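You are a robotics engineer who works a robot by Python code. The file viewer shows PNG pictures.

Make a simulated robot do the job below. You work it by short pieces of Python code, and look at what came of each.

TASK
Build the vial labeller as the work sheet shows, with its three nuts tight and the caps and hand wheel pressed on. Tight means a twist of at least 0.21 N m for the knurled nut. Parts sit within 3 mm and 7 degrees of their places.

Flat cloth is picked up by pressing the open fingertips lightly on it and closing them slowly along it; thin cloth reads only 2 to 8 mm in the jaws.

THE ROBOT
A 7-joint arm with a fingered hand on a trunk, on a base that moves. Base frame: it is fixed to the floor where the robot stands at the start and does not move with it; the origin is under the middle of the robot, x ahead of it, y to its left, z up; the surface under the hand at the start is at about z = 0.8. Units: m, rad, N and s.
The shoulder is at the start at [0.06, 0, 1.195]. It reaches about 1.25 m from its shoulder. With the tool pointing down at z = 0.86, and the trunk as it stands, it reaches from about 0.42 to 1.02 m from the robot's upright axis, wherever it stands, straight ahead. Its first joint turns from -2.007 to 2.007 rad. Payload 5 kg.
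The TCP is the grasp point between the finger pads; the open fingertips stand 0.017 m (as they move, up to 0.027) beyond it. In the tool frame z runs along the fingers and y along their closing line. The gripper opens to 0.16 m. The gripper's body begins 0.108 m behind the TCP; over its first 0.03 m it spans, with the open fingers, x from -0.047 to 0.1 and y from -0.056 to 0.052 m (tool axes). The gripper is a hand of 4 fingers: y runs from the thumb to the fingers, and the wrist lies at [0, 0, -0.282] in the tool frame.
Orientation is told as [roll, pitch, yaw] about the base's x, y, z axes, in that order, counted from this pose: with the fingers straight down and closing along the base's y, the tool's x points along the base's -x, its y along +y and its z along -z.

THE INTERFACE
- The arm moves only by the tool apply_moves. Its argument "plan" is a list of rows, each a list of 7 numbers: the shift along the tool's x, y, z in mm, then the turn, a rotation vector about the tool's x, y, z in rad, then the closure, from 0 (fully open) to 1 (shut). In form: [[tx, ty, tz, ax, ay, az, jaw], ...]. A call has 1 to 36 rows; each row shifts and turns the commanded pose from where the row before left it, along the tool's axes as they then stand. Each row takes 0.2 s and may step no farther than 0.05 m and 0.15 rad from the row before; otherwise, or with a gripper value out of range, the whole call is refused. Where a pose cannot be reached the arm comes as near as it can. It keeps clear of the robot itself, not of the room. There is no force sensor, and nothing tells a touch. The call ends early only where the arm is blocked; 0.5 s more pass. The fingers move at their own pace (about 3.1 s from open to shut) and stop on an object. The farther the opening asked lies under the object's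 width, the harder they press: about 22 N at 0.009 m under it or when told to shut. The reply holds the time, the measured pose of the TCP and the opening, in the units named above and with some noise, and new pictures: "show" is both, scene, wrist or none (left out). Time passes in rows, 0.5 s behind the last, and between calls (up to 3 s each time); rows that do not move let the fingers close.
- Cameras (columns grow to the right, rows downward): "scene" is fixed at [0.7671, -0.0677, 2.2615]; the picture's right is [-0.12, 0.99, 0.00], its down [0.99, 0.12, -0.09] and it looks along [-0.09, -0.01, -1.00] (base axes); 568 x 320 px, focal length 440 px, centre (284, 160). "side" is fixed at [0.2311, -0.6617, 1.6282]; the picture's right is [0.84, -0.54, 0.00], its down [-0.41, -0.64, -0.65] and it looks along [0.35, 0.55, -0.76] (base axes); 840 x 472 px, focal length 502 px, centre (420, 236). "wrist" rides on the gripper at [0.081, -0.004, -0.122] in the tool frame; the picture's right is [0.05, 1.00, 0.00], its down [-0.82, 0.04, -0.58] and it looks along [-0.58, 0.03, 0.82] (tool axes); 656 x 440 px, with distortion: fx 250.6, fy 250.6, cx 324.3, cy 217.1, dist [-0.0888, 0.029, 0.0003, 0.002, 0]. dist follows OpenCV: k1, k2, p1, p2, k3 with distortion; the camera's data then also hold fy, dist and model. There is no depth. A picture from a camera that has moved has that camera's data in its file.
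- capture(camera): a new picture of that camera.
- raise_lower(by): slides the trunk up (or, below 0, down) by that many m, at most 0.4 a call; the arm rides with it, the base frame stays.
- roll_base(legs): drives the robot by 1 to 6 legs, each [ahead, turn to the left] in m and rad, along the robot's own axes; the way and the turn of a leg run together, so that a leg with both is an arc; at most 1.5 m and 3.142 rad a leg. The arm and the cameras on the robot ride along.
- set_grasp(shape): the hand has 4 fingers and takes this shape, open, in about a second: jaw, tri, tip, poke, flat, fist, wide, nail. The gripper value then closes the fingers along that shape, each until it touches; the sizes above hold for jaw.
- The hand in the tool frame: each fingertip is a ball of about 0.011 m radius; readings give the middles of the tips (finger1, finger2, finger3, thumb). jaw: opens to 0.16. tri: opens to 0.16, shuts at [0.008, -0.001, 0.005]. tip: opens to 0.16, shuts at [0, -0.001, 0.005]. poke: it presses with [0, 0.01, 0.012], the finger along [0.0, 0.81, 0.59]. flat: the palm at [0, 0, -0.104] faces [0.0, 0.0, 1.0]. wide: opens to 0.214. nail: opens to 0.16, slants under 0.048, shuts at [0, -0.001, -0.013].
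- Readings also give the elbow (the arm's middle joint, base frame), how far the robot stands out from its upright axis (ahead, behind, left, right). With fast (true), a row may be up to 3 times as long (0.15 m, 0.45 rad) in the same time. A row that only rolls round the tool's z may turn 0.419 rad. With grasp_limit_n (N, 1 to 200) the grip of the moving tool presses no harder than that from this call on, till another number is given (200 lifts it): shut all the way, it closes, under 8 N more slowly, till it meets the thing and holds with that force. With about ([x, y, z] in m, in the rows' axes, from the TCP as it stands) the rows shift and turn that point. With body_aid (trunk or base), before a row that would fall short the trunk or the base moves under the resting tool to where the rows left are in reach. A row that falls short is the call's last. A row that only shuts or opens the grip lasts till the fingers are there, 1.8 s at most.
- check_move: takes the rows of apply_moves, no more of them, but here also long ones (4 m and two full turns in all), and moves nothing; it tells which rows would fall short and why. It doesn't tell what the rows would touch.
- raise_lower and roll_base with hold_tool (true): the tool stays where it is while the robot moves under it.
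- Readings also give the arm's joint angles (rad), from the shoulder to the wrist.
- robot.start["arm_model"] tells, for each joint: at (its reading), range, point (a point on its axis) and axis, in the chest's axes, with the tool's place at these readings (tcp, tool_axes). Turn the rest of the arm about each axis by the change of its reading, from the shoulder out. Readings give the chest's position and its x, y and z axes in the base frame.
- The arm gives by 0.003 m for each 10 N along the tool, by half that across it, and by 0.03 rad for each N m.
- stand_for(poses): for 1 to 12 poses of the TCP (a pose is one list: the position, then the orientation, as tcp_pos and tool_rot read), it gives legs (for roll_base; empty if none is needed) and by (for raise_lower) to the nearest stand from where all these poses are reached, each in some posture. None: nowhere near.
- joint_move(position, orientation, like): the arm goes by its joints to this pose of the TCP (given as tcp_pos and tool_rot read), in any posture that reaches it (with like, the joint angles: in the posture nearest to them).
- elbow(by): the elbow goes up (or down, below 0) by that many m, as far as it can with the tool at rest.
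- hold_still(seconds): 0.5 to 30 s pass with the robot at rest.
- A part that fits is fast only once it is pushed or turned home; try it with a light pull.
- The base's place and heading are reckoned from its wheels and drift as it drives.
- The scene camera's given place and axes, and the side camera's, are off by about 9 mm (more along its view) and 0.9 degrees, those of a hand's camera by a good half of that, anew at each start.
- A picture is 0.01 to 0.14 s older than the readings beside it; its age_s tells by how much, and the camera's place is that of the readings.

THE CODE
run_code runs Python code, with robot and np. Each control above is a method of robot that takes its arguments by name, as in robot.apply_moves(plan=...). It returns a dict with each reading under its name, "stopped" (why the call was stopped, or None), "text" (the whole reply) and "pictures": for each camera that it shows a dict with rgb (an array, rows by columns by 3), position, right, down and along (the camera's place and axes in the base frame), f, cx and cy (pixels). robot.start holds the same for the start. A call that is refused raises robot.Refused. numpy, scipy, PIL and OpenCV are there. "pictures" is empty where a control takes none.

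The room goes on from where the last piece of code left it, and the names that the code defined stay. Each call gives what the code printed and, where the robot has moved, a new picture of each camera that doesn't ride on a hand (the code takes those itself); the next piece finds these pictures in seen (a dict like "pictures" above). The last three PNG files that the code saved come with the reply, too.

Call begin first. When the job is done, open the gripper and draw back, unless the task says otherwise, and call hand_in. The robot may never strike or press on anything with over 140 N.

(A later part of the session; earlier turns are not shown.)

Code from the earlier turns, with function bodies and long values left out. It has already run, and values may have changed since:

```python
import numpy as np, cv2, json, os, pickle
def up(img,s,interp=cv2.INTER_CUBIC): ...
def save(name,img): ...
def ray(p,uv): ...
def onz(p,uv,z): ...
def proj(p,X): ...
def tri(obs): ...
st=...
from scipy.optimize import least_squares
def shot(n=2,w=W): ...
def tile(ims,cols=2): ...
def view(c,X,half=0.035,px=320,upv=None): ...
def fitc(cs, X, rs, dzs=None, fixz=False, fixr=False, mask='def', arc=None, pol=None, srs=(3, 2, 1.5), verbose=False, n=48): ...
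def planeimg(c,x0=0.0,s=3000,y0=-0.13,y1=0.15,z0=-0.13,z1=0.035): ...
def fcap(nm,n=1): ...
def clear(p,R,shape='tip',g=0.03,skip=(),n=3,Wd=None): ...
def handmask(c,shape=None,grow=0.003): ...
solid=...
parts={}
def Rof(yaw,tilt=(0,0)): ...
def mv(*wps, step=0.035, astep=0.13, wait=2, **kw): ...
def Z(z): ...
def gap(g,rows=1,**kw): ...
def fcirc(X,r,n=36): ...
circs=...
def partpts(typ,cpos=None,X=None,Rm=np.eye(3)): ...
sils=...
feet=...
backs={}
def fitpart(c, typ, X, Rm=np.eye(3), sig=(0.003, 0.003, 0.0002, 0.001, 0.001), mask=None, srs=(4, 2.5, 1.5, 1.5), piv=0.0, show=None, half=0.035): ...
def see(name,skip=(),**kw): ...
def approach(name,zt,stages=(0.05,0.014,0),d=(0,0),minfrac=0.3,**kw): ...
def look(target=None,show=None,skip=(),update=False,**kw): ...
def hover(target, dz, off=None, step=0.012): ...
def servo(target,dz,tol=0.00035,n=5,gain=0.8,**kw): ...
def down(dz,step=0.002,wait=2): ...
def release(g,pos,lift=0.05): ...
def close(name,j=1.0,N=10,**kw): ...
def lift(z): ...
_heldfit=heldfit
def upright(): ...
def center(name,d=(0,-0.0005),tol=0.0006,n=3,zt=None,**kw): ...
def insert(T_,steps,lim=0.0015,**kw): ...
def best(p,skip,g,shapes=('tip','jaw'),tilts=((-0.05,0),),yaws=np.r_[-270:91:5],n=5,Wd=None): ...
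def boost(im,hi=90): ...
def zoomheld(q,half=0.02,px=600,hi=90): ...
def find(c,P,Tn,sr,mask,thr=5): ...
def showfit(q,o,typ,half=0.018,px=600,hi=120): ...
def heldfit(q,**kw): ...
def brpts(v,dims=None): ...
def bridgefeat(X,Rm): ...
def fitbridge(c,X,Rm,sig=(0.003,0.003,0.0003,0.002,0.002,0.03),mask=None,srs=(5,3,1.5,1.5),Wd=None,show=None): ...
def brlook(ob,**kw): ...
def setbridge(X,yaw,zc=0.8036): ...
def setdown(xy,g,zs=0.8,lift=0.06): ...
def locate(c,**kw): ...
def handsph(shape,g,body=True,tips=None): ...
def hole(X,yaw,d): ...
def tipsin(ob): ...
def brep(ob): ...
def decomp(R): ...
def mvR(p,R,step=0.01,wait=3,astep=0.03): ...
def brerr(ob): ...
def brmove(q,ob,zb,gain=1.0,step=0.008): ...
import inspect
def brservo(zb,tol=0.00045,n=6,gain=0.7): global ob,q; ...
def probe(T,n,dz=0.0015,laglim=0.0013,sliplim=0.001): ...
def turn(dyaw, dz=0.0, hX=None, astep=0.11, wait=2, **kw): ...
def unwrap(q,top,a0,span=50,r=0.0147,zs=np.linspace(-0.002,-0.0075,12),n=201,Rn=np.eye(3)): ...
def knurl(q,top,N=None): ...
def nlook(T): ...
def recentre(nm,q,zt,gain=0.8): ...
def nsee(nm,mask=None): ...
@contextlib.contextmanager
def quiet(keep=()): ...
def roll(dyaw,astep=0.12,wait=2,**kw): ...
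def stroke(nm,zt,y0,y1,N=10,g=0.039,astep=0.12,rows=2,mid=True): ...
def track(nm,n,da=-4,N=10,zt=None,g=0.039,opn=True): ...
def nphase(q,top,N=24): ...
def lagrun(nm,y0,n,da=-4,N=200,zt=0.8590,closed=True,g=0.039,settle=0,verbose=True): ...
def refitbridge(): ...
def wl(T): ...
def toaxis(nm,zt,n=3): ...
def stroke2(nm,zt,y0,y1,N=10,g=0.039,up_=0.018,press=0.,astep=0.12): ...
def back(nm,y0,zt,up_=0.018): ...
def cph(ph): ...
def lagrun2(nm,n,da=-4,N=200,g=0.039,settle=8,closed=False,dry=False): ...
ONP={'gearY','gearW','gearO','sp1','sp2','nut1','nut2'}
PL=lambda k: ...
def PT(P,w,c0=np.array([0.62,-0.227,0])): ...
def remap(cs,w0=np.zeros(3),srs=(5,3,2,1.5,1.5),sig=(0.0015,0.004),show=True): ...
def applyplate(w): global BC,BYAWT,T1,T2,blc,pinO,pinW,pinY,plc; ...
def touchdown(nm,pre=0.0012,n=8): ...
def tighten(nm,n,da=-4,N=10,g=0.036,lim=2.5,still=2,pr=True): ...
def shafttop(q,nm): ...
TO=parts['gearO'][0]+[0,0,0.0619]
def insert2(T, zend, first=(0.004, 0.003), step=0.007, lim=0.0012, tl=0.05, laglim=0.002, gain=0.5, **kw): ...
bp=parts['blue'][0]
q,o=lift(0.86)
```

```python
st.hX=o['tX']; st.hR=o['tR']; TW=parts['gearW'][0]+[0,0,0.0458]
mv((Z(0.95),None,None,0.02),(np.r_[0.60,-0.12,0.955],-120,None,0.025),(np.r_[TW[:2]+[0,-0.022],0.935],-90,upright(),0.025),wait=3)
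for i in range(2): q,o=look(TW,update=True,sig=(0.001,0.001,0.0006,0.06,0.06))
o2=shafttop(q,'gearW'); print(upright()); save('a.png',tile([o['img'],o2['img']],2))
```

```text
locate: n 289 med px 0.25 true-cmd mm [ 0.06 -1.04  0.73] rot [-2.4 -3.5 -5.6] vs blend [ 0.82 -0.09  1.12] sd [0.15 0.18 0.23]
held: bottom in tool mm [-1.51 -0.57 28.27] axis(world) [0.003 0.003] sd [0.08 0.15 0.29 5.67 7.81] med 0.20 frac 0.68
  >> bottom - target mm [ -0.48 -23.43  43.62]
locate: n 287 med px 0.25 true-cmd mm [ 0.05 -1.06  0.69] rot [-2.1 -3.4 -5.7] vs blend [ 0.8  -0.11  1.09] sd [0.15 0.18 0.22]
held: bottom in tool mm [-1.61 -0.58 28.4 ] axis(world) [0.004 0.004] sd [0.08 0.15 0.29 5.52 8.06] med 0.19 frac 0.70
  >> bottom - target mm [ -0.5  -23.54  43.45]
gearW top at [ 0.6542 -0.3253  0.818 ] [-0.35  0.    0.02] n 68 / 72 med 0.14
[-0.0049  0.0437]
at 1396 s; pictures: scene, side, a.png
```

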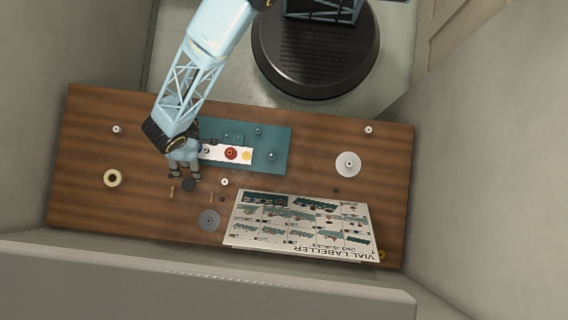

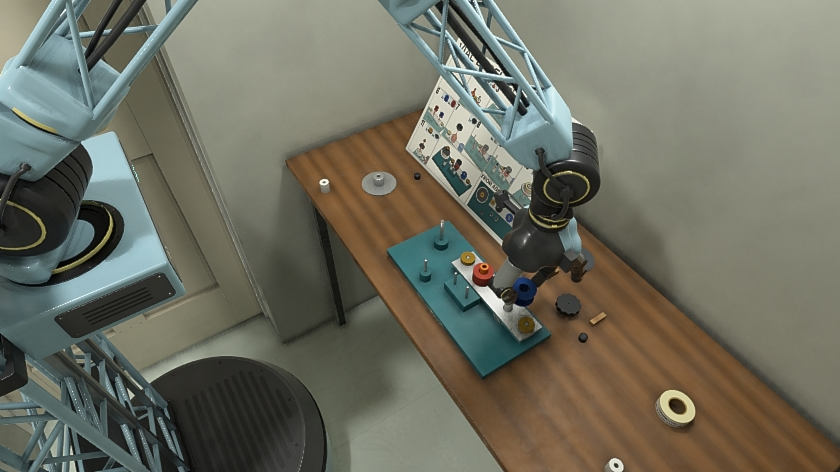

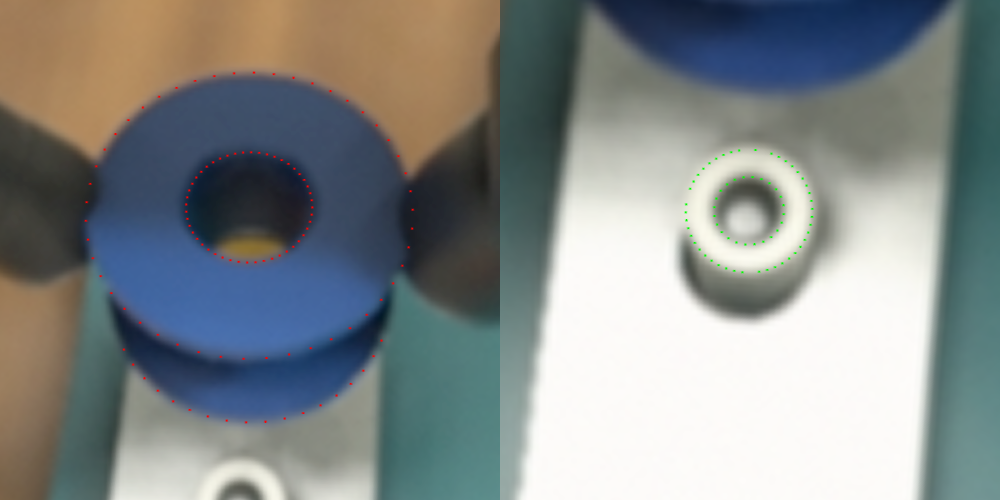

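```python
parts['gearW']=(np.r_[o2['X'][:2],0.818],'gearW'); TW=parts['gearW'][0]+[0,0,0.0458]
off=q['P']-st.p; hover(TW,0.012,off)
with quiet(('>>',)): q,o=servo(TW,0.0025,n=6,tol=0.0003)
if np.linalg.norm(o['err'][:2])<0.0005: ok,q,o=insert2(TW,0.8395)
```

```text
>> bottom - target mm [ 1.17 -0.75 11.46]
  >> bottom - target mm [ 0.63 -0.31  4.76]
  >> bottom - target mm [-0.42  0.42  2.29]
  >> bottom - target mm [-0.34  0.39  3.26]
  >> bottom - target mm [ 0.65 -0.01  2.94]
  >> bottom - target mm [-0.25 -0.42  2.38]
  bottom-target [-0.1  -0.98 -2.04] z 0.8618 axis [-0.002  0.044] slip [ 0.14  0.01 -0.09] lag -0.46 frac 0.62 gap 0.0389
  bottom-target [-0.08 -0.77 -4.61] z 0.8592 axis [-0.003  0.067] slip [ 0.23 -0.01 -0.21] lag -0.18 frac 0.60 gap 0.0389
  bottom-target [  0.16  -0.5  -11.76] z 0.8520 axis [-0.009  0.046] slip [ 0.22 -0.09 -0.25] lag -0.35 frac 0.61 gap 0.0389
  bottom-target [  0.38  -0.15 -18.75] z 0.8450 axis [-0.009  0.055] slip [ 0.25 -0.17 -0.35] lag -0.45 frac 0.61 gap 0.0389
  bottom-target [ -2.59   1.12 -24.65] z 0.8392 axis [ 0.06  -0.059] slip [-1.98  0.42 -0.47] lag -0.66 frac 0.27 gap 0.0341
STOP: slip, tilt or lag
at 1407 s; pictures: scene, side, a.png
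```

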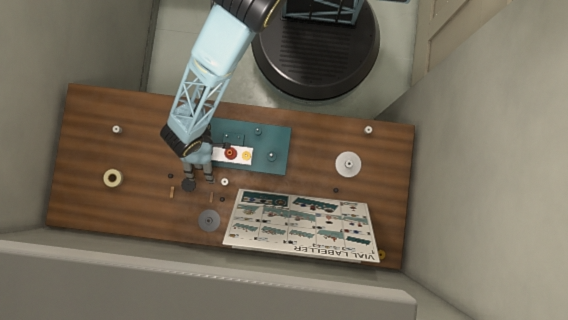

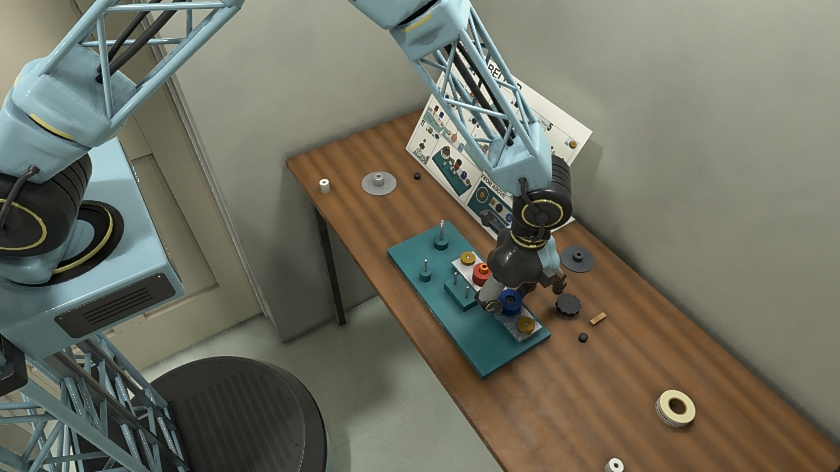

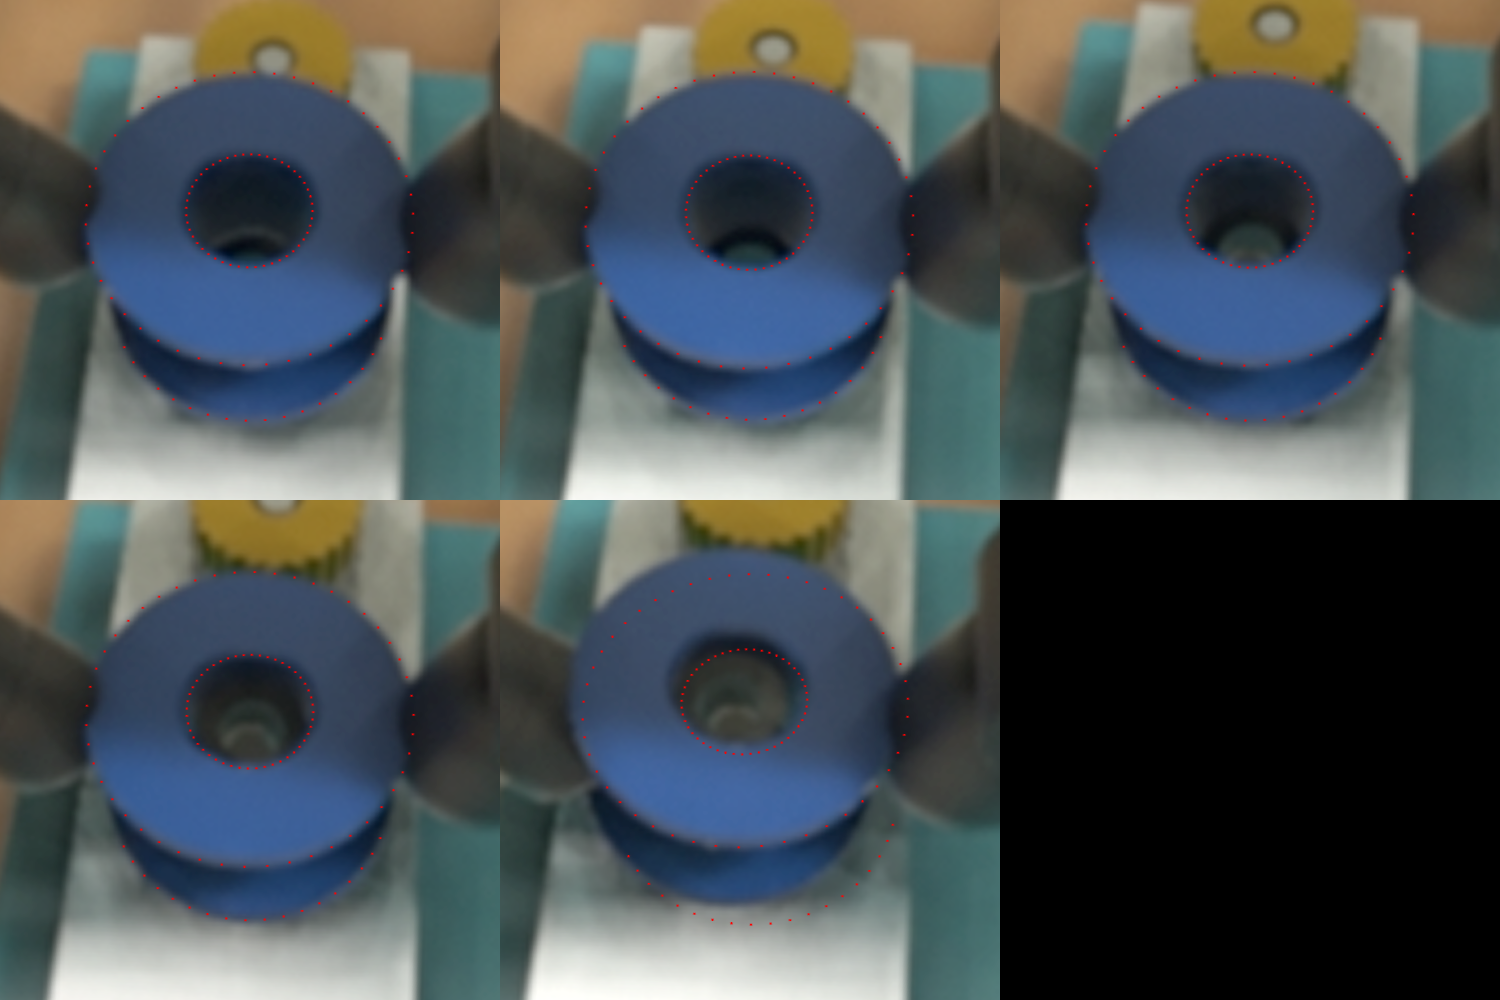

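```python
release(0.058,np.r_[TW[:2],0.8393],lift=0.05); ONP.add('blue')
q,o=see('blue',sig=(0.001,0.001,0.003,0.05,0.05)); print(o['R'][:,2]); save('a.png',o['img']); save('b.png',up(q['rgb'],2))
```

```text
locate: n 421 med px 0.29 true-cmd mm [ 1.38 -0.64  1.04] rot [ 1.4 -5.9 -6.5] vs blend [ 0.46 -0.74  0.52] sd [0.1  0.11 0.13]
blue seen at [ 0.6546 -0.326   0.838 ] moved mm [ 0.42 -0.7 ] med 0.21 n 99/114 frac 0.64
[0.0034 0.0193 0.9998]
at 1411 s; pictures: scene, side, a.png, b.png
```

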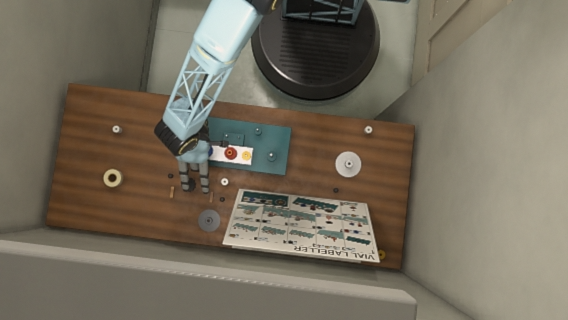

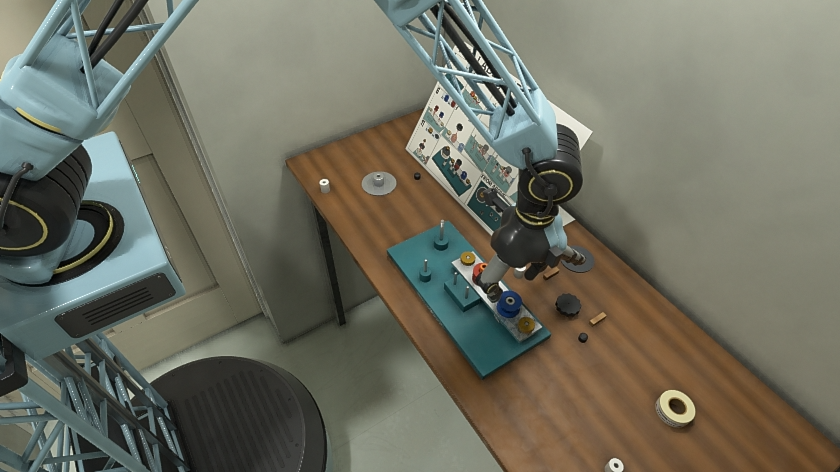

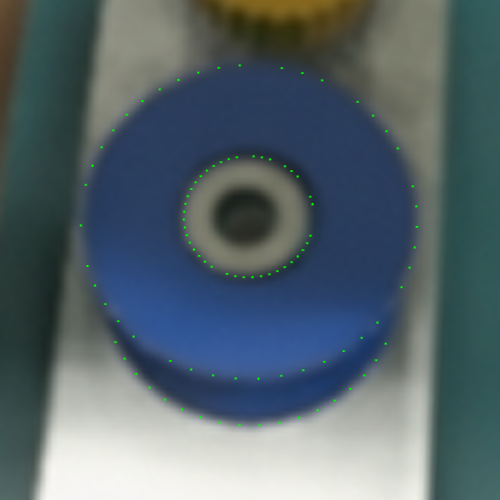

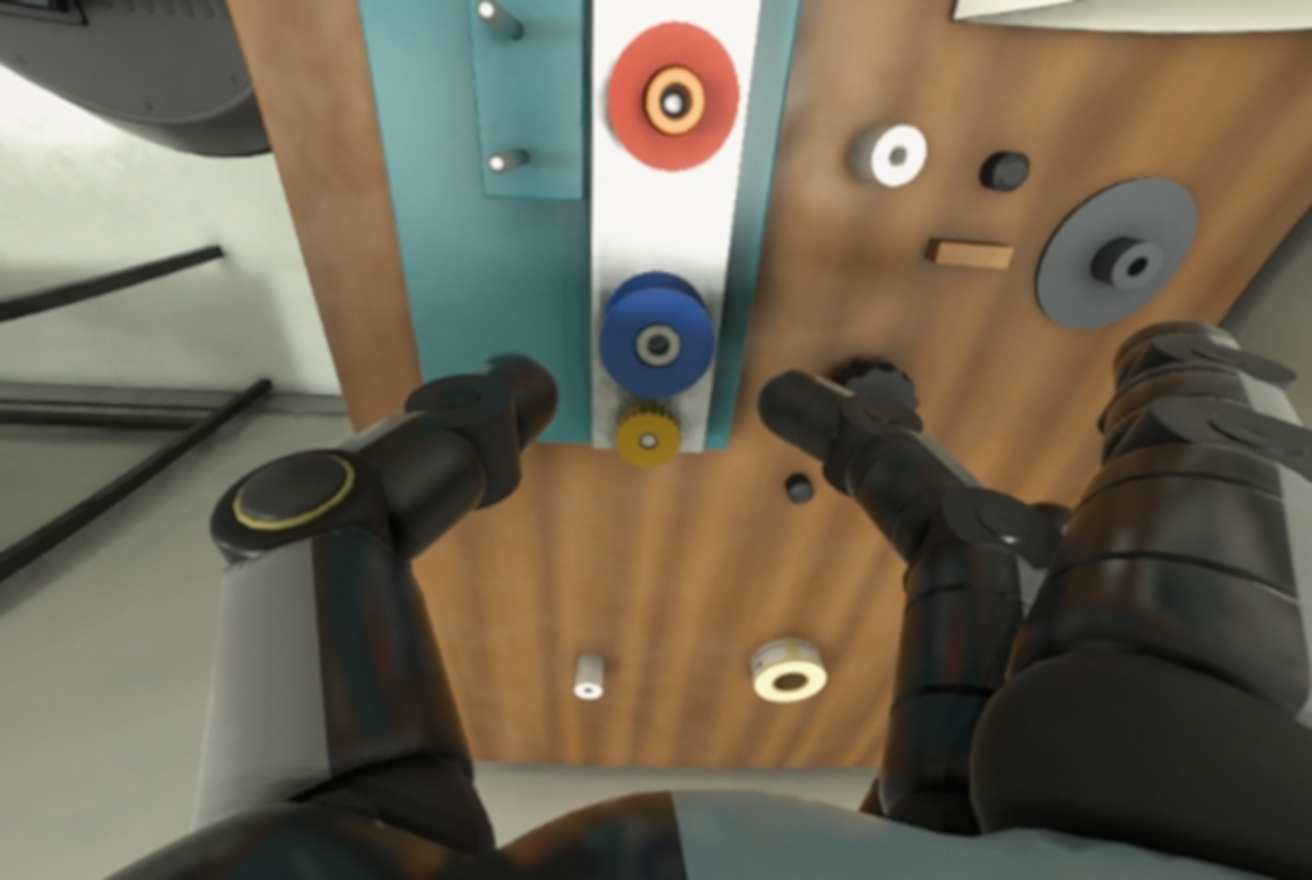

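```python
parts['blue']=(np.array([0.6545,-0.3256,0.8392]),'blue')
wp=parts['wheel'][0]; V=[]
for p_,yw in (([0.765,-0.385,0.88],-90),([0.74,-0.43,0.87],-90),([0.735,-0.385,0.88],-180),([0.765,-0.38,0.88],-260)):
    print(clear(np.array(p_),Rof(np.radians(yw),(0,0)),'tip',0.06,(),2))
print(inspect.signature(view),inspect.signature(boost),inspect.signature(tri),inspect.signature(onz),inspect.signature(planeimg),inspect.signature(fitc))
print(sils['cap'],feet['cap'],circs['cap'],circs['wheel'],sils.get('wheel'),feet.get('wheel'),backs)
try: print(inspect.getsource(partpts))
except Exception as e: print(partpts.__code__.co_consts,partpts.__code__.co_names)
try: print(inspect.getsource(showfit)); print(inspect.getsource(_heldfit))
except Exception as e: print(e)
```

```text
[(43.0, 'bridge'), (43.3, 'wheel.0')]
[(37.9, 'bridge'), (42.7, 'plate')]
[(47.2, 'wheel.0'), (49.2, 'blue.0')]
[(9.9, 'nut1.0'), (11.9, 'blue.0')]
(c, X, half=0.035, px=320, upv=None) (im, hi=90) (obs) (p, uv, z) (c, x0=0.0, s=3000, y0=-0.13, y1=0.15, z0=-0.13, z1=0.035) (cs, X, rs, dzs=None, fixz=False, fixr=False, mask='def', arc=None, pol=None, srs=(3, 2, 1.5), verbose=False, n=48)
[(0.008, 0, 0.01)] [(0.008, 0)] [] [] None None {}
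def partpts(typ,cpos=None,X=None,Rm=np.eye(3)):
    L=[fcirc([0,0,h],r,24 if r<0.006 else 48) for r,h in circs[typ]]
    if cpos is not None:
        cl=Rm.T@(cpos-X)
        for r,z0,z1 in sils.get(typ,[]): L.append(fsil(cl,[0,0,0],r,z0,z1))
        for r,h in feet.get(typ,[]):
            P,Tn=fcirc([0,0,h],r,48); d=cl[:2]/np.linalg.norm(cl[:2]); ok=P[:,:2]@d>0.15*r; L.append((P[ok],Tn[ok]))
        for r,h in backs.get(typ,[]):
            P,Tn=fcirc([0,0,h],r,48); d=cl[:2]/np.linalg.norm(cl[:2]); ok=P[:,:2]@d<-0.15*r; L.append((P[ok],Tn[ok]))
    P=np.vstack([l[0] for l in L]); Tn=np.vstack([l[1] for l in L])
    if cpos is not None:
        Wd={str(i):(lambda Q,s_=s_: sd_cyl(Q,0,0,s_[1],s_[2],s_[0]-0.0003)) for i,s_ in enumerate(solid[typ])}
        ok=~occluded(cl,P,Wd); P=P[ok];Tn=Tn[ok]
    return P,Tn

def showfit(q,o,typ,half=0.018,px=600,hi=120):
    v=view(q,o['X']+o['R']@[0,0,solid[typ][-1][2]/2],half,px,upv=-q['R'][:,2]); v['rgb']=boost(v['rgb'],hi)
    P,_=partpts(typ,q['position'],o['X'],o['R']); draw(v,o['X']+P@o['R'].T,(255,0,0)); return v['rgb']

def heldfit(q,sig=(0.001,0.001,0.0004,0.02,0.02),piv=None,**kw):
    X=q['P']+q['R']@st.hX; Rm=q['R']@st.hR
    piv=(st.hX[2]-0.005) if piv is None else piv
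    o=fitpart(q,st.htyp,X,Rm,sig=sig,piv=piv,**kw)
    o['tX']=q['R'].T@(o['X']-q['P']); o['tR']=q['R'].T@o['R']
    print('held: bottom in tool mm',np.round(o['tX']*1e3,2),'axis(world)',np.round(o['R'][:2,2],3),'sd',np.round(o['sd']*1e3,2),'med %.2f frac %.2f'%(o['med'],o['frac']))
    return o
at 1411 s; pictures: none, as the robot has not moved
```

```python
gap(0.064,1); V=[]
mv(Z(0.93),wait=0)
for p_,yw in (([0.765,-0.385,0.875],-90),([0.745,-0.43,0.865],-90),([0.735,-0.385,0.88],-180),([0.76,-0.33,0.90],-235)):
    R_=Rof(np.radians(yw),(0,0)); cl=clear(np.array(p_),R_,'tip',0.064,(),1); 
    if cl[0][0]<15: print('skip',cl); continue
    mv((np.array([p_[0],p_[1],max(st.p[2],0.91)]),yw,(0,0)),(np.array(p_),None,None,0.02),wait=3); V.append(locate(shot(),near=0.2)); mv(Z(0.91),wait=0)
ims=[]
for q in V:
    for X,h in((wp+[0,0,0.012],0.036),(parts['cap3'][0]+[0,0,0.007],0.016),(parts['cap2'][0]+[0,0,0.007],0.016)):
        v=view(q,X,h,400,upv=np.array([0,0,1.])); ims.append(boost(v['rgb'],140))
save('a.png',tile(ims,3))
```

```text
locate: n 276 med px 0.35 true-cmd mm [ 0.79 -1.46  0.77] rot [ 5.7 -1.3 -6.6] vs blend [ 0.44 -1.16 -0.22] sd [0.13 0.09 0.13]
locate: n 186 med px 0.31 true-cmd mm [ 1.27 -1.54  0.25] rot [ 4.7 -0.6 -5. ] vs blend [ 0.68 -0.71 -0.12] sd [0.16 0.09 0.19]
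locate: n 289 med px 0.27 true-cmd mm [ 0.85 -1.52  1.41] rot [ 1.7 -7.8  3.4] vs blend [ 1.01 -0.84  0.42] sd [0.19 0.18 0.22]
locate: n 544 med px 0.27 true-cmd mm [ 0.61 -0.51  0.81] rot [ 2.  -4.7  2. ] vs blend [ 0.61 -0.01  0.14] sd [0.17 0.13 0.12]
at 1425 s; pictures: scene, side, a.png
```

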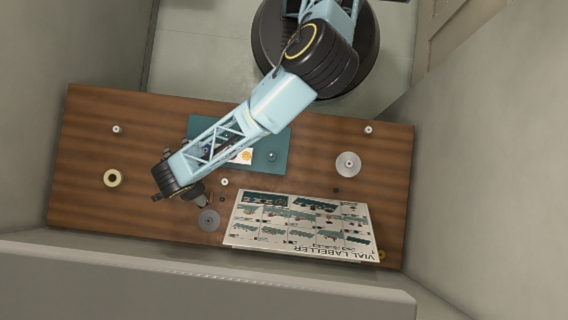

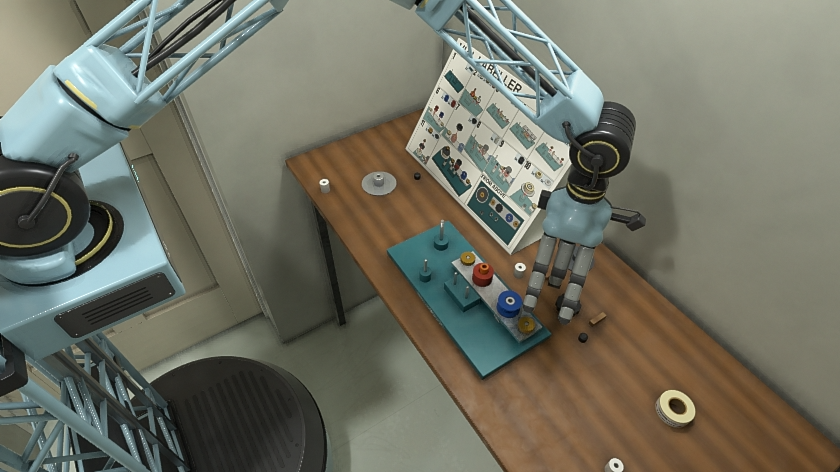

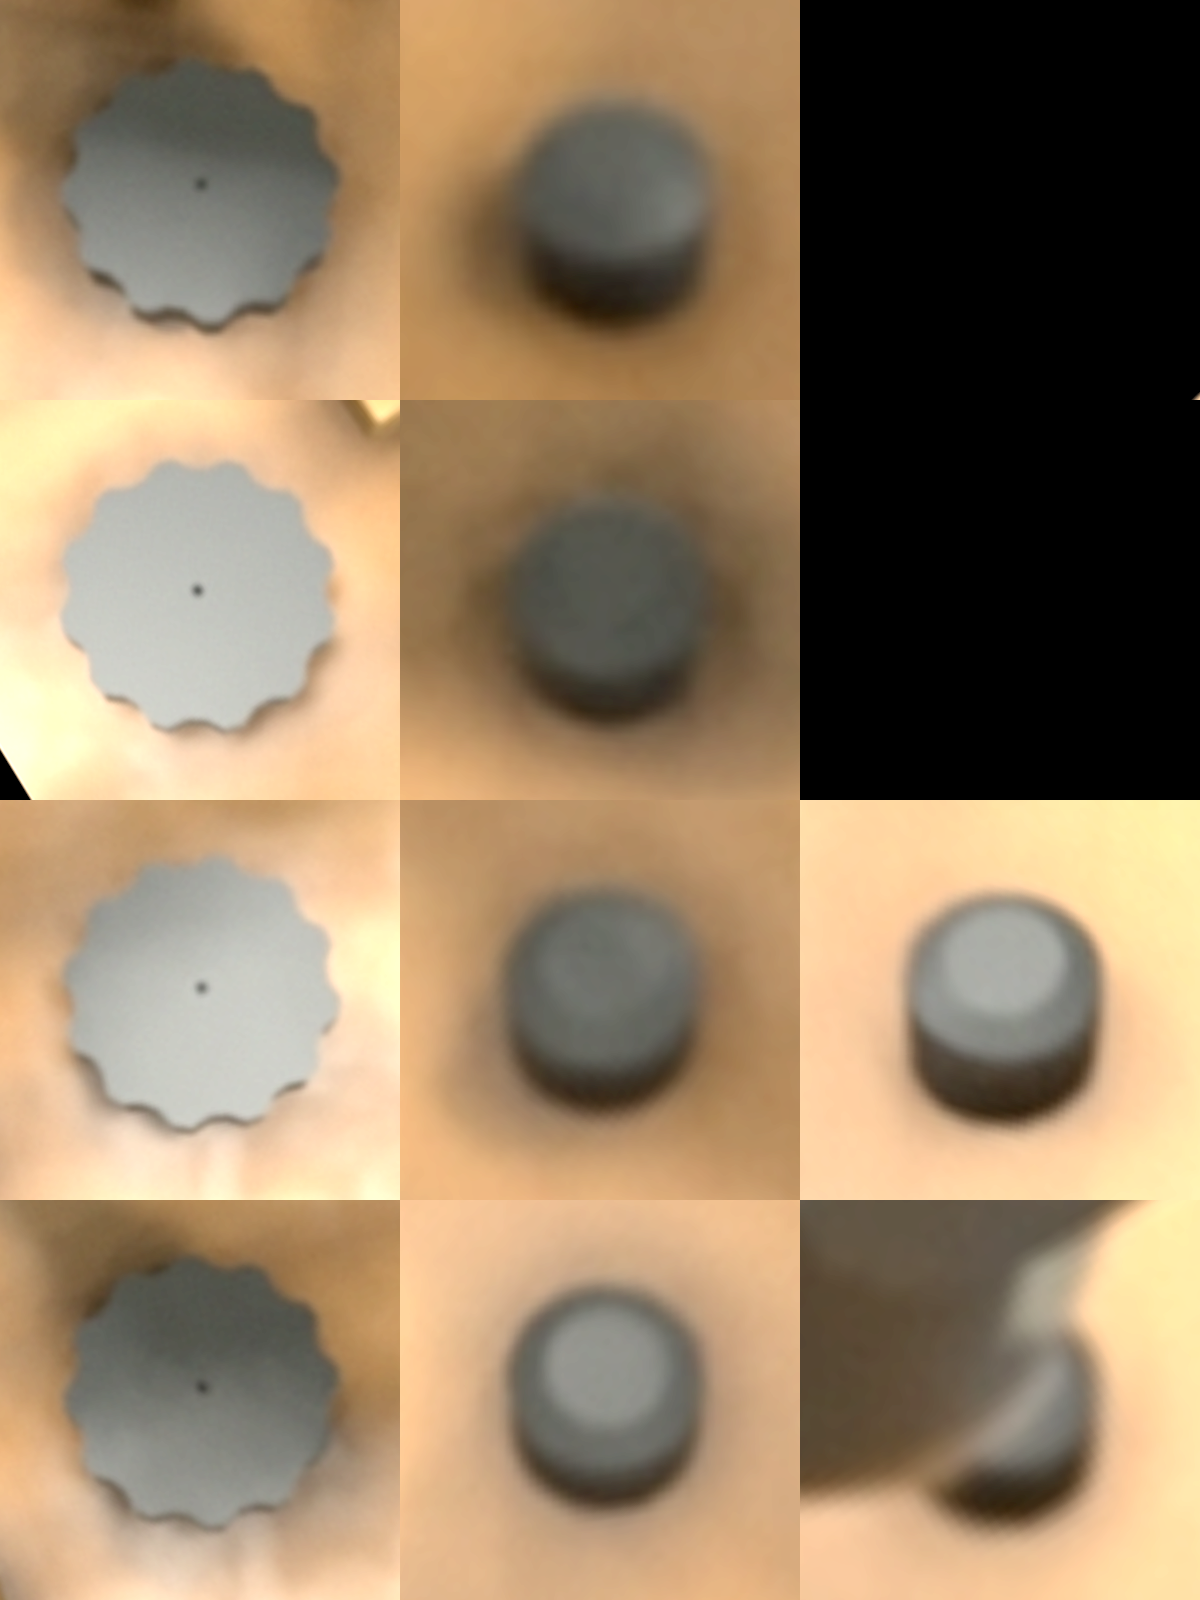

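```python
def dot(q,X,half=0.004):
    v=view(q,X,half,80,upv=np.array([0,0,1.])); g=v['rgb'].astype(np.float32).mean(2); g=cv2.GaussianBlur(g,(0,0),4)
    yy,xx=np.mgrid[:80,:80]; A_=np.c_[np.ones(6400),xx.ravel(),yy.ravel()]; g=g-(A_@np.linalg.lstsq(A_,g.ravel(),rcond=None)[0]).reshape(80,80)
    w=np.clip(-g-0.5*(-g).max(),0,None); u=np.array([(w*xx).sum(),(w*yy).sum()])/w.sum()
    d=ray(v,u); d=d[1] if isinstance(d,tuple) else d; return proj(q,(v['position']+0.2*np.ravel(d))[None])[0]
X0=wp+[0,0,0.021]; obs=[(q,dot(q,X0)) for q in V]; r=tri(obs); print(r)
WX=np.array(r[0] if isinstance(r,tuple) else r)[:3]
# radial outline in the top plane from the two most contrasty views
def radial(q,X,rs=np.linspace(0.019,0.028,91),n=360):
    an=np.radians(np.arange(n)*360/n); P=X+np.stack([np.outer(np.cos(an),rs),np.outer(np.sin(an),rs),np.zeros((n,len(rs)))],-1)
    uv=proj(q,P.reshape(-1,3)).astype(np.float32).reshape(n,len(rs),2); return cv2.remap(q['rgb'].astype(np.float32),uv[...,0],uv[...,1],cv2.INTER_CUBIC)
ims=[radial(q,WX) for q in V]; save('a.png',up(np.vstack([boost(np.clip(i,0,255).astype(np.uint8).transpose(1,0,2).copy(),150) for i in ims]),3))
for i in (1,2):
    im=ims[i]; g=np.linalg.norm(np.gradient(cv2.GaussianBlur(im,(0,0),1.5),axis=1),axis=2); rr=0.019+np.argmax(g[:,5:-5],1)*0.0001+0.0005
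    an=np.radians(np.arange(360)); A_=np.c_[np.ones(360),np.cos(an),np.sin(an),np.cos(12*an),np.sin(12*an),np.cos(24*an),np.sin(24*an)]
    co=least_squares(lambda c:(A_@c-rr)*1e3,np.r_[0.024,np.zeros(6)],loss='soft_l1',f_scale=0.1).x; print(np.round(co*1e3,2),'amp',np.hypot(co[3],co[4])*1e3,'phase',np.degrees(np.arctan2(co[4],co[3]))/12,np.hypot(co[5],co[6])*1e3,np.degrees(np.arctan2(co[6],co[5]))/24)
```

```text
(array([ 0.77  , -0.3733,  0.8215]), [array([ 0.2, -0. ]), array([-0.2,  0.1]), array([-0.1,  0.1]), array([ 0.1, -0.1])])
[22.98  0.03  0.1  -1.03  0.11 -0.05 -0.  ] amp 1.0368995734757924 phase 14.501993518721752 0.05454228057345684 -7.305348371819307
[23.06  0.05 -0.17 -1.01  0.21 -0.02  0.02] amp 1.030075323726014 phase 14.010751286342568 0.024540603826804723 5.625132951913013
at 1425 s; pictures: a.png
```

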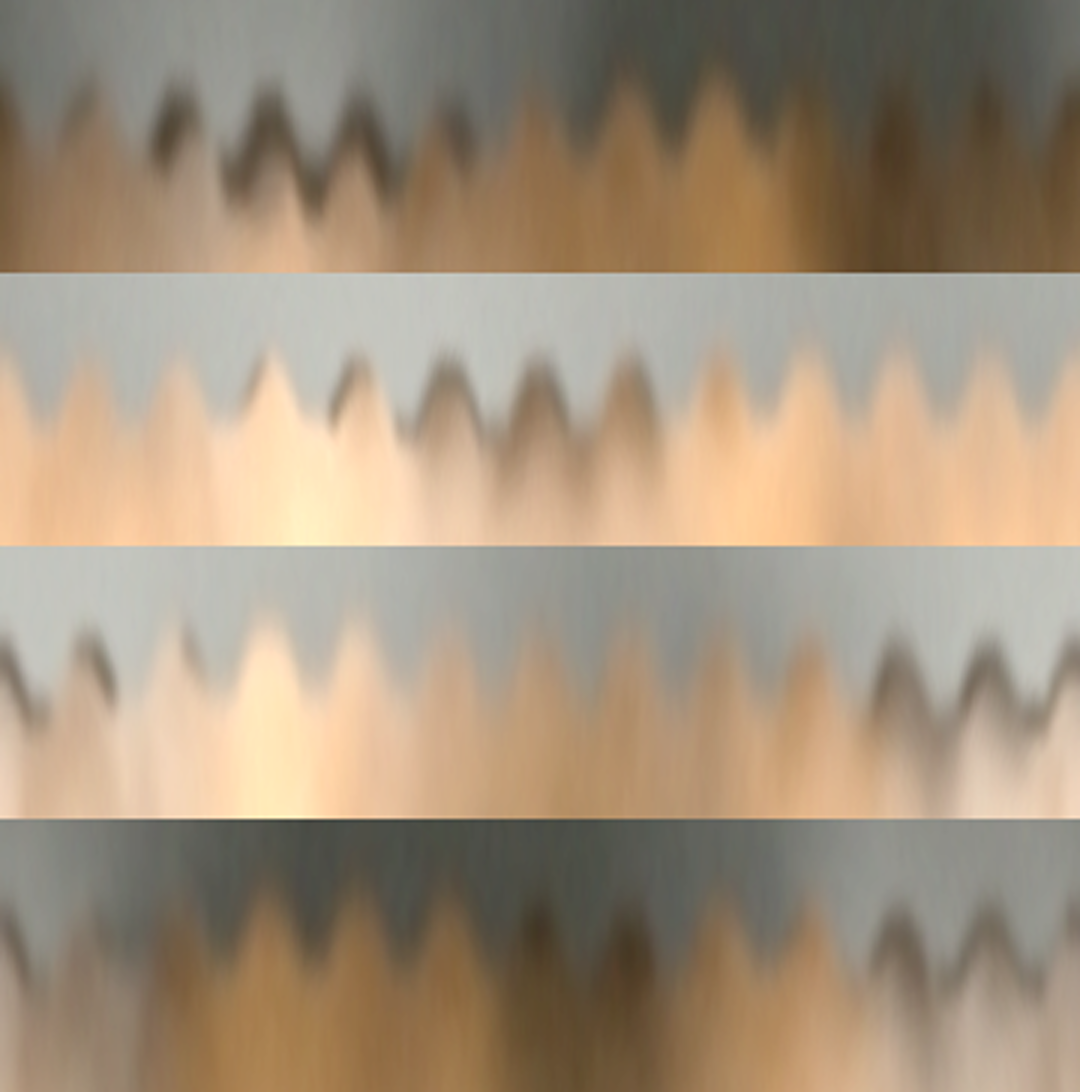

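```python
parts['wheel']=(np.r_[WX[:2],0.8],'wheel')
cand=[]
for c in st.shots:
    d=c['position']-(WX-[0,0,0.01]); el=np.degrees(np.arctan2(d[2],np.linalg.norm(d[:2])))
    Yc=(-d)@np.array([c['right'],c['down'],c['along']]).T
    if Yc[2]<0.05 or np.hypot(Yc[0],Yc[1])>1.25*Yc[2]: continue
    u=proj(c,(WX-[0,0,0.01])[None])[0]
    if 30<u[0]<626 and 25<u[1]<330: cand.append((el,np.linalg.norm(d),c['id'],u))
cand.sort(key=lambda a:a[0]); ims=[]; used=[]
for el,dist,i,u in cand:
    if any(np.linalg.norm(u-w)<25 for w in used) or dist>0.3: continue
    c=st.shots[i]; m=handmask(c)
    if m[int(u[1])-8:int(u[1])+8,int(u[0])-8:int(u[0])+8].any(): continue
    used.append(u); ims.append(boost(view(c,WX-[0,0,0.01],0.036,400,upv=np.array([0,0,1.]))['rgb'],140)); print(i,round(el),round(dist,3))
    if len(ims)==7: break
f=fcap('side'); ims.append(boost(view(f,WX-[0,0,0.01],0.036,400,upv=np.array([0,0,1.]))['rgb'],140)); save('a.png',tile(ims,4))
```

```text
320 43 0.25
562 47 0.233
565 49 0.225
568 51 0.216
115 52 0.189
213 53 0.184
239 54 0.217
at 1425 s; pictures: a.png
```

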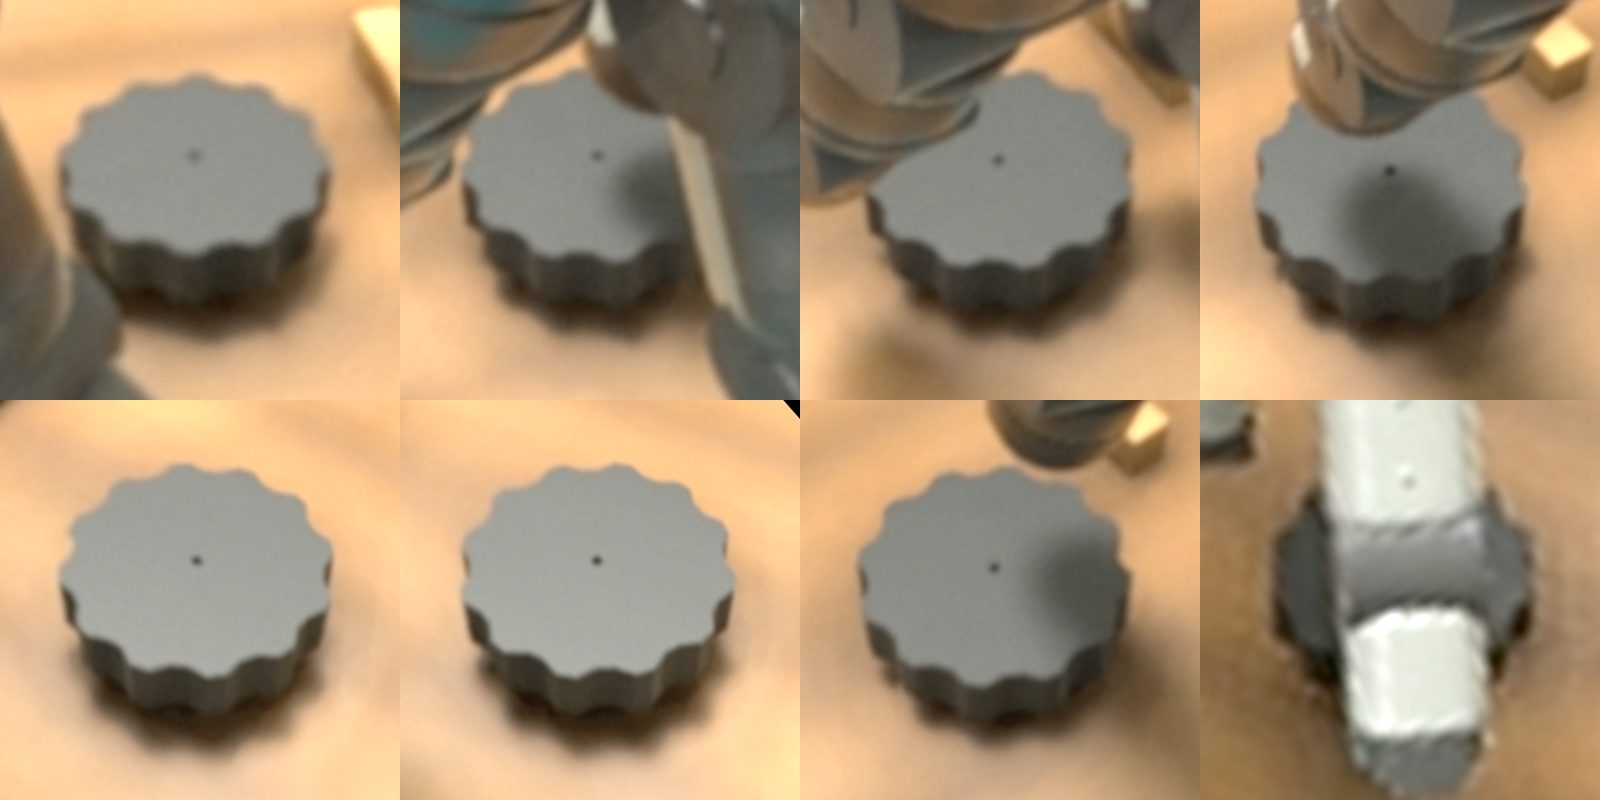

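```python
_partpts=partpts
WPH=np.radians(14.3)
def lobes(z,n=96):
    a=np.arange(n)*2*np.pi/n+WPH; r=0.0230+0.00104*np.cos(12*(a-WPH)); dr=-0.00104*12*np.sin(12*(a-WPH))
    P=np.c_[r*np.cos(a),r*np.sin(a),np.full(n,z)]; Tn=np.c_[dr*np.cos(a)-r*np.sin(a),dr*np.sin(a)+r*np.cos(a),np.zeros(n)]; return P,Tn/np.linalg.norm(Tn,axis=1,keepdims=True)
WRIM=0.009
def partpts(typ,cpos=None,X=None,Rm=np.eye(3)):
    if typ!='wheel': return _partpts(typ,cpos,X,Rm)
    P,Tn=lobes(0.0215)
    if cpos is not None:
        cl=Rm.T@(cpos-X); d=cl[:2]/np.linalg.norm(cl[:2]); P2,T2_=lobes(WRIM); ok=P2[:,:2]@d>0.016
        if np.linalg.norm(cl[:2])>0.06: P=np.vstack([P,P2[ok]]); Tn=np.vstack([Tn,T2_[ok]])
    return P,Tn
print(np.linalg.norm(fcirc([0,0,0],0.01,8)[1],axis=1)[:2])
solid['wheel']=[(0.013,0,0.009),(0.024,0.009,0.0215)]
for wr in (0.008,0.009,0.0095,0.010,0.011):
    WRIM=wr; s_=[]
    for i in(115,213,239):
        c=st.shots[i]
        o=fitpart(c,'wheel',parts['wheel'][0]); s_.append((o['n'],round(o['med'],2),round(o['frac'],2)))
    print(wr,s_)
WRIM=0.0095
ims=[]
for q in V:
    o=fitpart(q,'wheel',parts['wheel'][0],sig=(0.002,0.002,0.001,0.03,0.03),piv=0.0165); print(np.round(o['z']*1e3,2),o['n'],o['N'],round(o['med'],2)); ims.append(o['img'])
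save('a.png',tile(ims,4))
best(np.r_[WX[:2],0.8215],('wheel',),0.058,n=8,yaws=np.r_[-271:61:30],tilts=((-0.035,0),))
best(np.r_[TO[:2],0.886],('gearO',),0.058,n=12,yaws=np.r_[-271:61:15],tilts=((-0.035,0),))
```

```text
[1. 1.]
0.008 [(100, 0.13, 0.76), (93, 0.16, 0.69), (84, 0.14, 0.64)]
0.009 [(110, 0.17, 0.77), (102, 0.19, 0.71), (88, 0.15, 0.66)]
0.0095 [(114, 0.16, 0.81), (104, 0.2, 0.76), (90, 0.15, 0.66)]
0.01 [(117, 0.18, 0.9), (108, 0.17, 0.83), (96, 0.14, 0.74)]
0.011 [(118, 0.16, 0.91), (107, 0.2, 0.84), (97, 0.15, 0.75)]
[ -0.15  -0.23  -0.51  -4.84 -12.51] 112 119 0.15
[ 0.14  0.03 -0.3   7.96 10.1 ] 94 96 0.16
[ 0.03 -0.18  0.11 -6.24 -2.7 ] 93 96 0.15
[ 0.29 -0.15  0.38 -1.69 23.59] 88 96 0.2
tip [(-211, (-0.035, 0), [(4.1, 'table'), (9.9, 'cap3.0')]), (-181, (-0.035, 0), [(4.1, 'table'), (4.4, 'stick1')]), (-121, (-0.035, 0), [(4.1, 'table'), (14.0, 'stick1')]), (-91, (-0.035, 0), [(4.1, 'table'), (12.6, 'disc.0')]), (-61, (-0.035, 0), [(4.1, 'table'), (6.1, 'disc.0')]), (-151, (-0.035, 0), [(2.0, 'stick1'), (4.1, 'table')]), (-31, (-0.035, 0), [(0.6, 'cap2.0'), (3.7, 'stick2')]), (-241, (-0.035, 0), [(-10.6, 'bridge'), (-9.7, 'plate')])]
jaw [(-271, (-0.035, 0), [(4.1, 'table'), (13.6, 'plate')]), (-91, (-0.035, 0), [(4.1, 'table'), (5.2, 'stick1')]), (-61, (-0.035, 0), [(4.1, 'table'), (13.2, 'stick1')]), (-31, (-0.035, 0), [(4.1, 'table'), (8.6, 'cap3.0')]), (59, (-0.035, 0), [(4.1, 'table'), (7.1, 'plate')]), (-1, (-0.035, 0), [(2.3, 'stick1'), (4.1, 'table')]), (-151, (-0.035, 0), [(2.0, 'cap3.0'), (2.0, 'stick1')]), (-241, (-0.035, 0), [(1.0, 'cap3.0'), (4.1, 'table')])]
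tip [(-31, (-0.035, 0), [(14.3, 'red.0'), (18.5, 'nut2.0')]), (44, (-0.035, 0), [(13.6, 'pinB'), (14.2, 'red.0')]), (-226, (-0.035, 0), [(13.5, 'pinC'), (14.6, 'red.0')]), (-136, (-0.035, 0), [(11.6, 'pinB'), (14.3, 'red.0')]), (-46, (-0.035, 0), [(11.5, 'pinC'), (14.5, 'red.0')]), (-271, (-0.035, 0), [(10.6, 'pinB'), (10.6, 'pinC')]), (-181, (-0.035, 0), [(10.1, 'blue.0'), (14.3, 'red.0')]), (-91, (-0.035, 0), [(8.2, 'pinB'), (8.2, 'pinC')]), (-211, (-0.035, 0), [(8.0, 'blue.0'), (14.4, 'red.0')]), (-151, (-0.035, 0), [(7.9, 'blue.0'), (14.2, 'red.0')]), (-1, (-0.035, 0), [(7.8, 'post'), (10.7, 'blue.0')]), (-196, (-0.035, 0), [(7.6, 'blue.0'), (11.8, 'gearW.1')])]
jaw [(-166, (-0.035, 0), [(11.0, 'red.0'), (12.9, 'blue.0')]), (-181, (-0.035, 0), [(10.7, 'pinC'), (10.9, 'red.0')]), (-1, (-0.035, 0), [(10.7, 'blue.0'), (10.7, 'red.0')]), (-31, (-0.035, 0), [(10.6, 'red.0'), (16.7, 'nut2.0')]), (-16, (-0.035, 0), [(10.6, 'red.0'), (13.0, 'blue.0')]), (-46, (-0.035, 0), [(10.5, 'red.0'), (11.5, 'pinC')]), (-91, (-0.035, 0), [(8.2, 'pinB'), (8.2, 'pinC')]), (-151, (-0.035, 0), [(8.0, 'blue.0'), (10.9, 'red.0')]), (-136, (-0.035, 0), [(7.9, 'blue.0'), (10.8, 'red.0')]), (-271, (-0.035, 0), [(5.2, 'pinC'), (5.3, 'pinB')]), (14, (-0.035, 0), [(4.2, 'pinB'), (10.8, 'red.0')]), (-196, (-0.035, 0), [(4.1, 'pinC'), (10.8, 'red.0')])]
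at 1425 s; pictures: a.png
```

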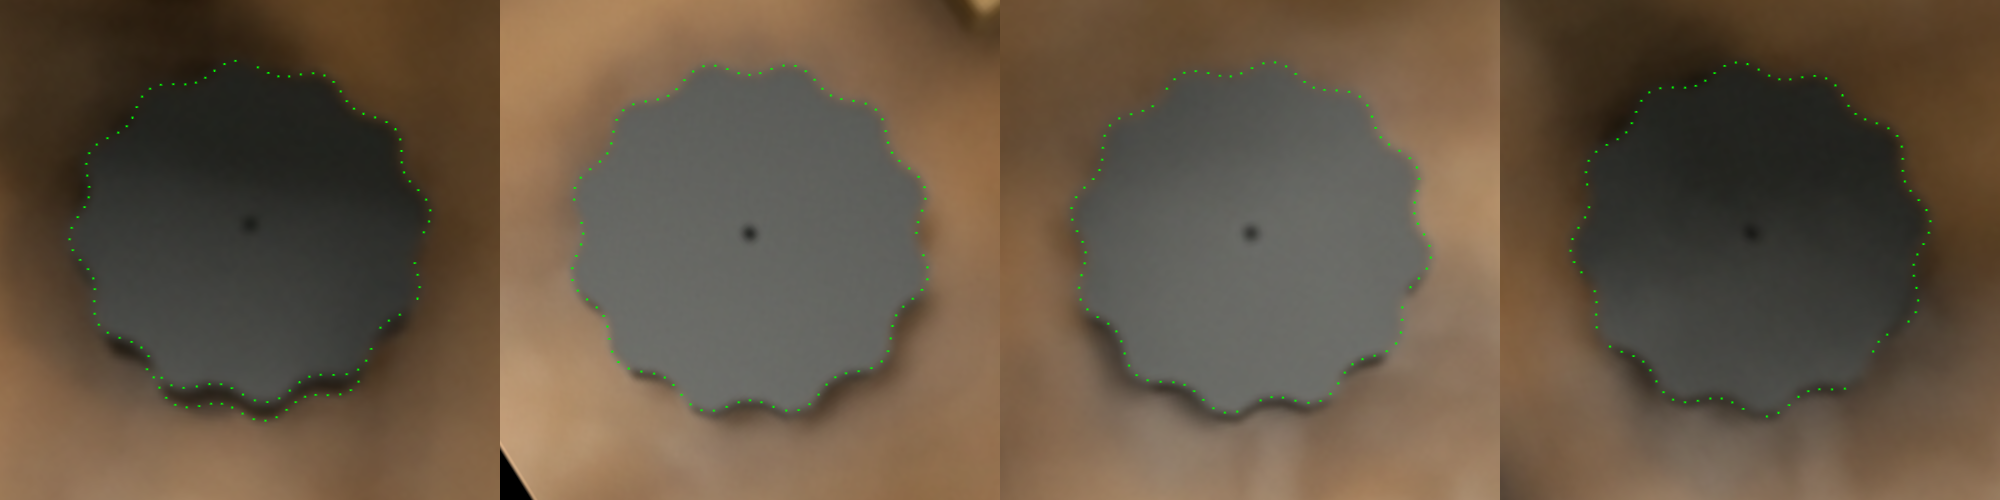

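```python
WRIM=0.0105; solid['wheel']=[(0.013,0,0.0105),(0.024,0.0105,0.0215)]
gap(0.058,1); mv((np.r_[WX[:2],0.915],-121,(-0.035,0)),wait=2)
q,o=approach('wheel',0.8218,stages=(0.05,0.018,0)); q,o=center('wheel',zt=0.8212)
```

```text
locate: n 182 med px 0.34 true-cmd mm [ 0.72 -1.93  1.33] rot [-0.5 -3.1 -4.1] vs blend [-0.03 -1.28  0.83] sd [0.17 0.15 0.26]
wheel seen at [ 0.7696 -0.3732  0.8   ] moved mm [-0.39  0.03] med 0.13 n 115/121 frac 0.95
  part in tool frame mm [ 1.01 -4.74 73.04]
locate: n 155 med px 0.27 true-cmd mm [ 0.2  -1.18  0.39] rot [ 0.2 -4.3 -4.1] vs blend [-0.15 -0.45 -0.37] sd [0.1  0.08 0.19]
wheel seen at [ 0.7696 -0.3732  0.8001] moved mm [-0.38  0.06] med 0.17 n 104/120 frac 0.81
  part in tool frame mm [-0.42 -0.67 38.75]
locate: n 145 med px 0.27 true-cmd mm [ 1.32 -1.55  0.65] rot [-1.1 -3.5 -5.1] vs blend [ 0.46 -0.69 -0.58] sd [0.09 0.07 0.19]
wheel seen at [ 0.7694 -0.3732  0.8001] moved mm [-0.6   0.03] med 0.20 n 99/121 frac 0.68
  part in tool frame mm [-0.43 -2.17 21.86]
locate: n 150 med px 0.32 true-cmd mm [ 1.35 -1.57  0.63] rot [-1.  -3.6 -4.9] vs blend [ 0.48 -0.71 -0.61] sd [0.1  0.07 0.19]
wheel seen at [ 0.7695 -0.3733  0.8001] moved mm [ 0.1  -0.05] med 0.16 n 95/121 frac 0.70
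  part off the pinch (tool mm) [-0.41 -0.98  0.8 ] tcp z 0.822
at 1433 s; pictures: scene, side, a.png, b.png
```

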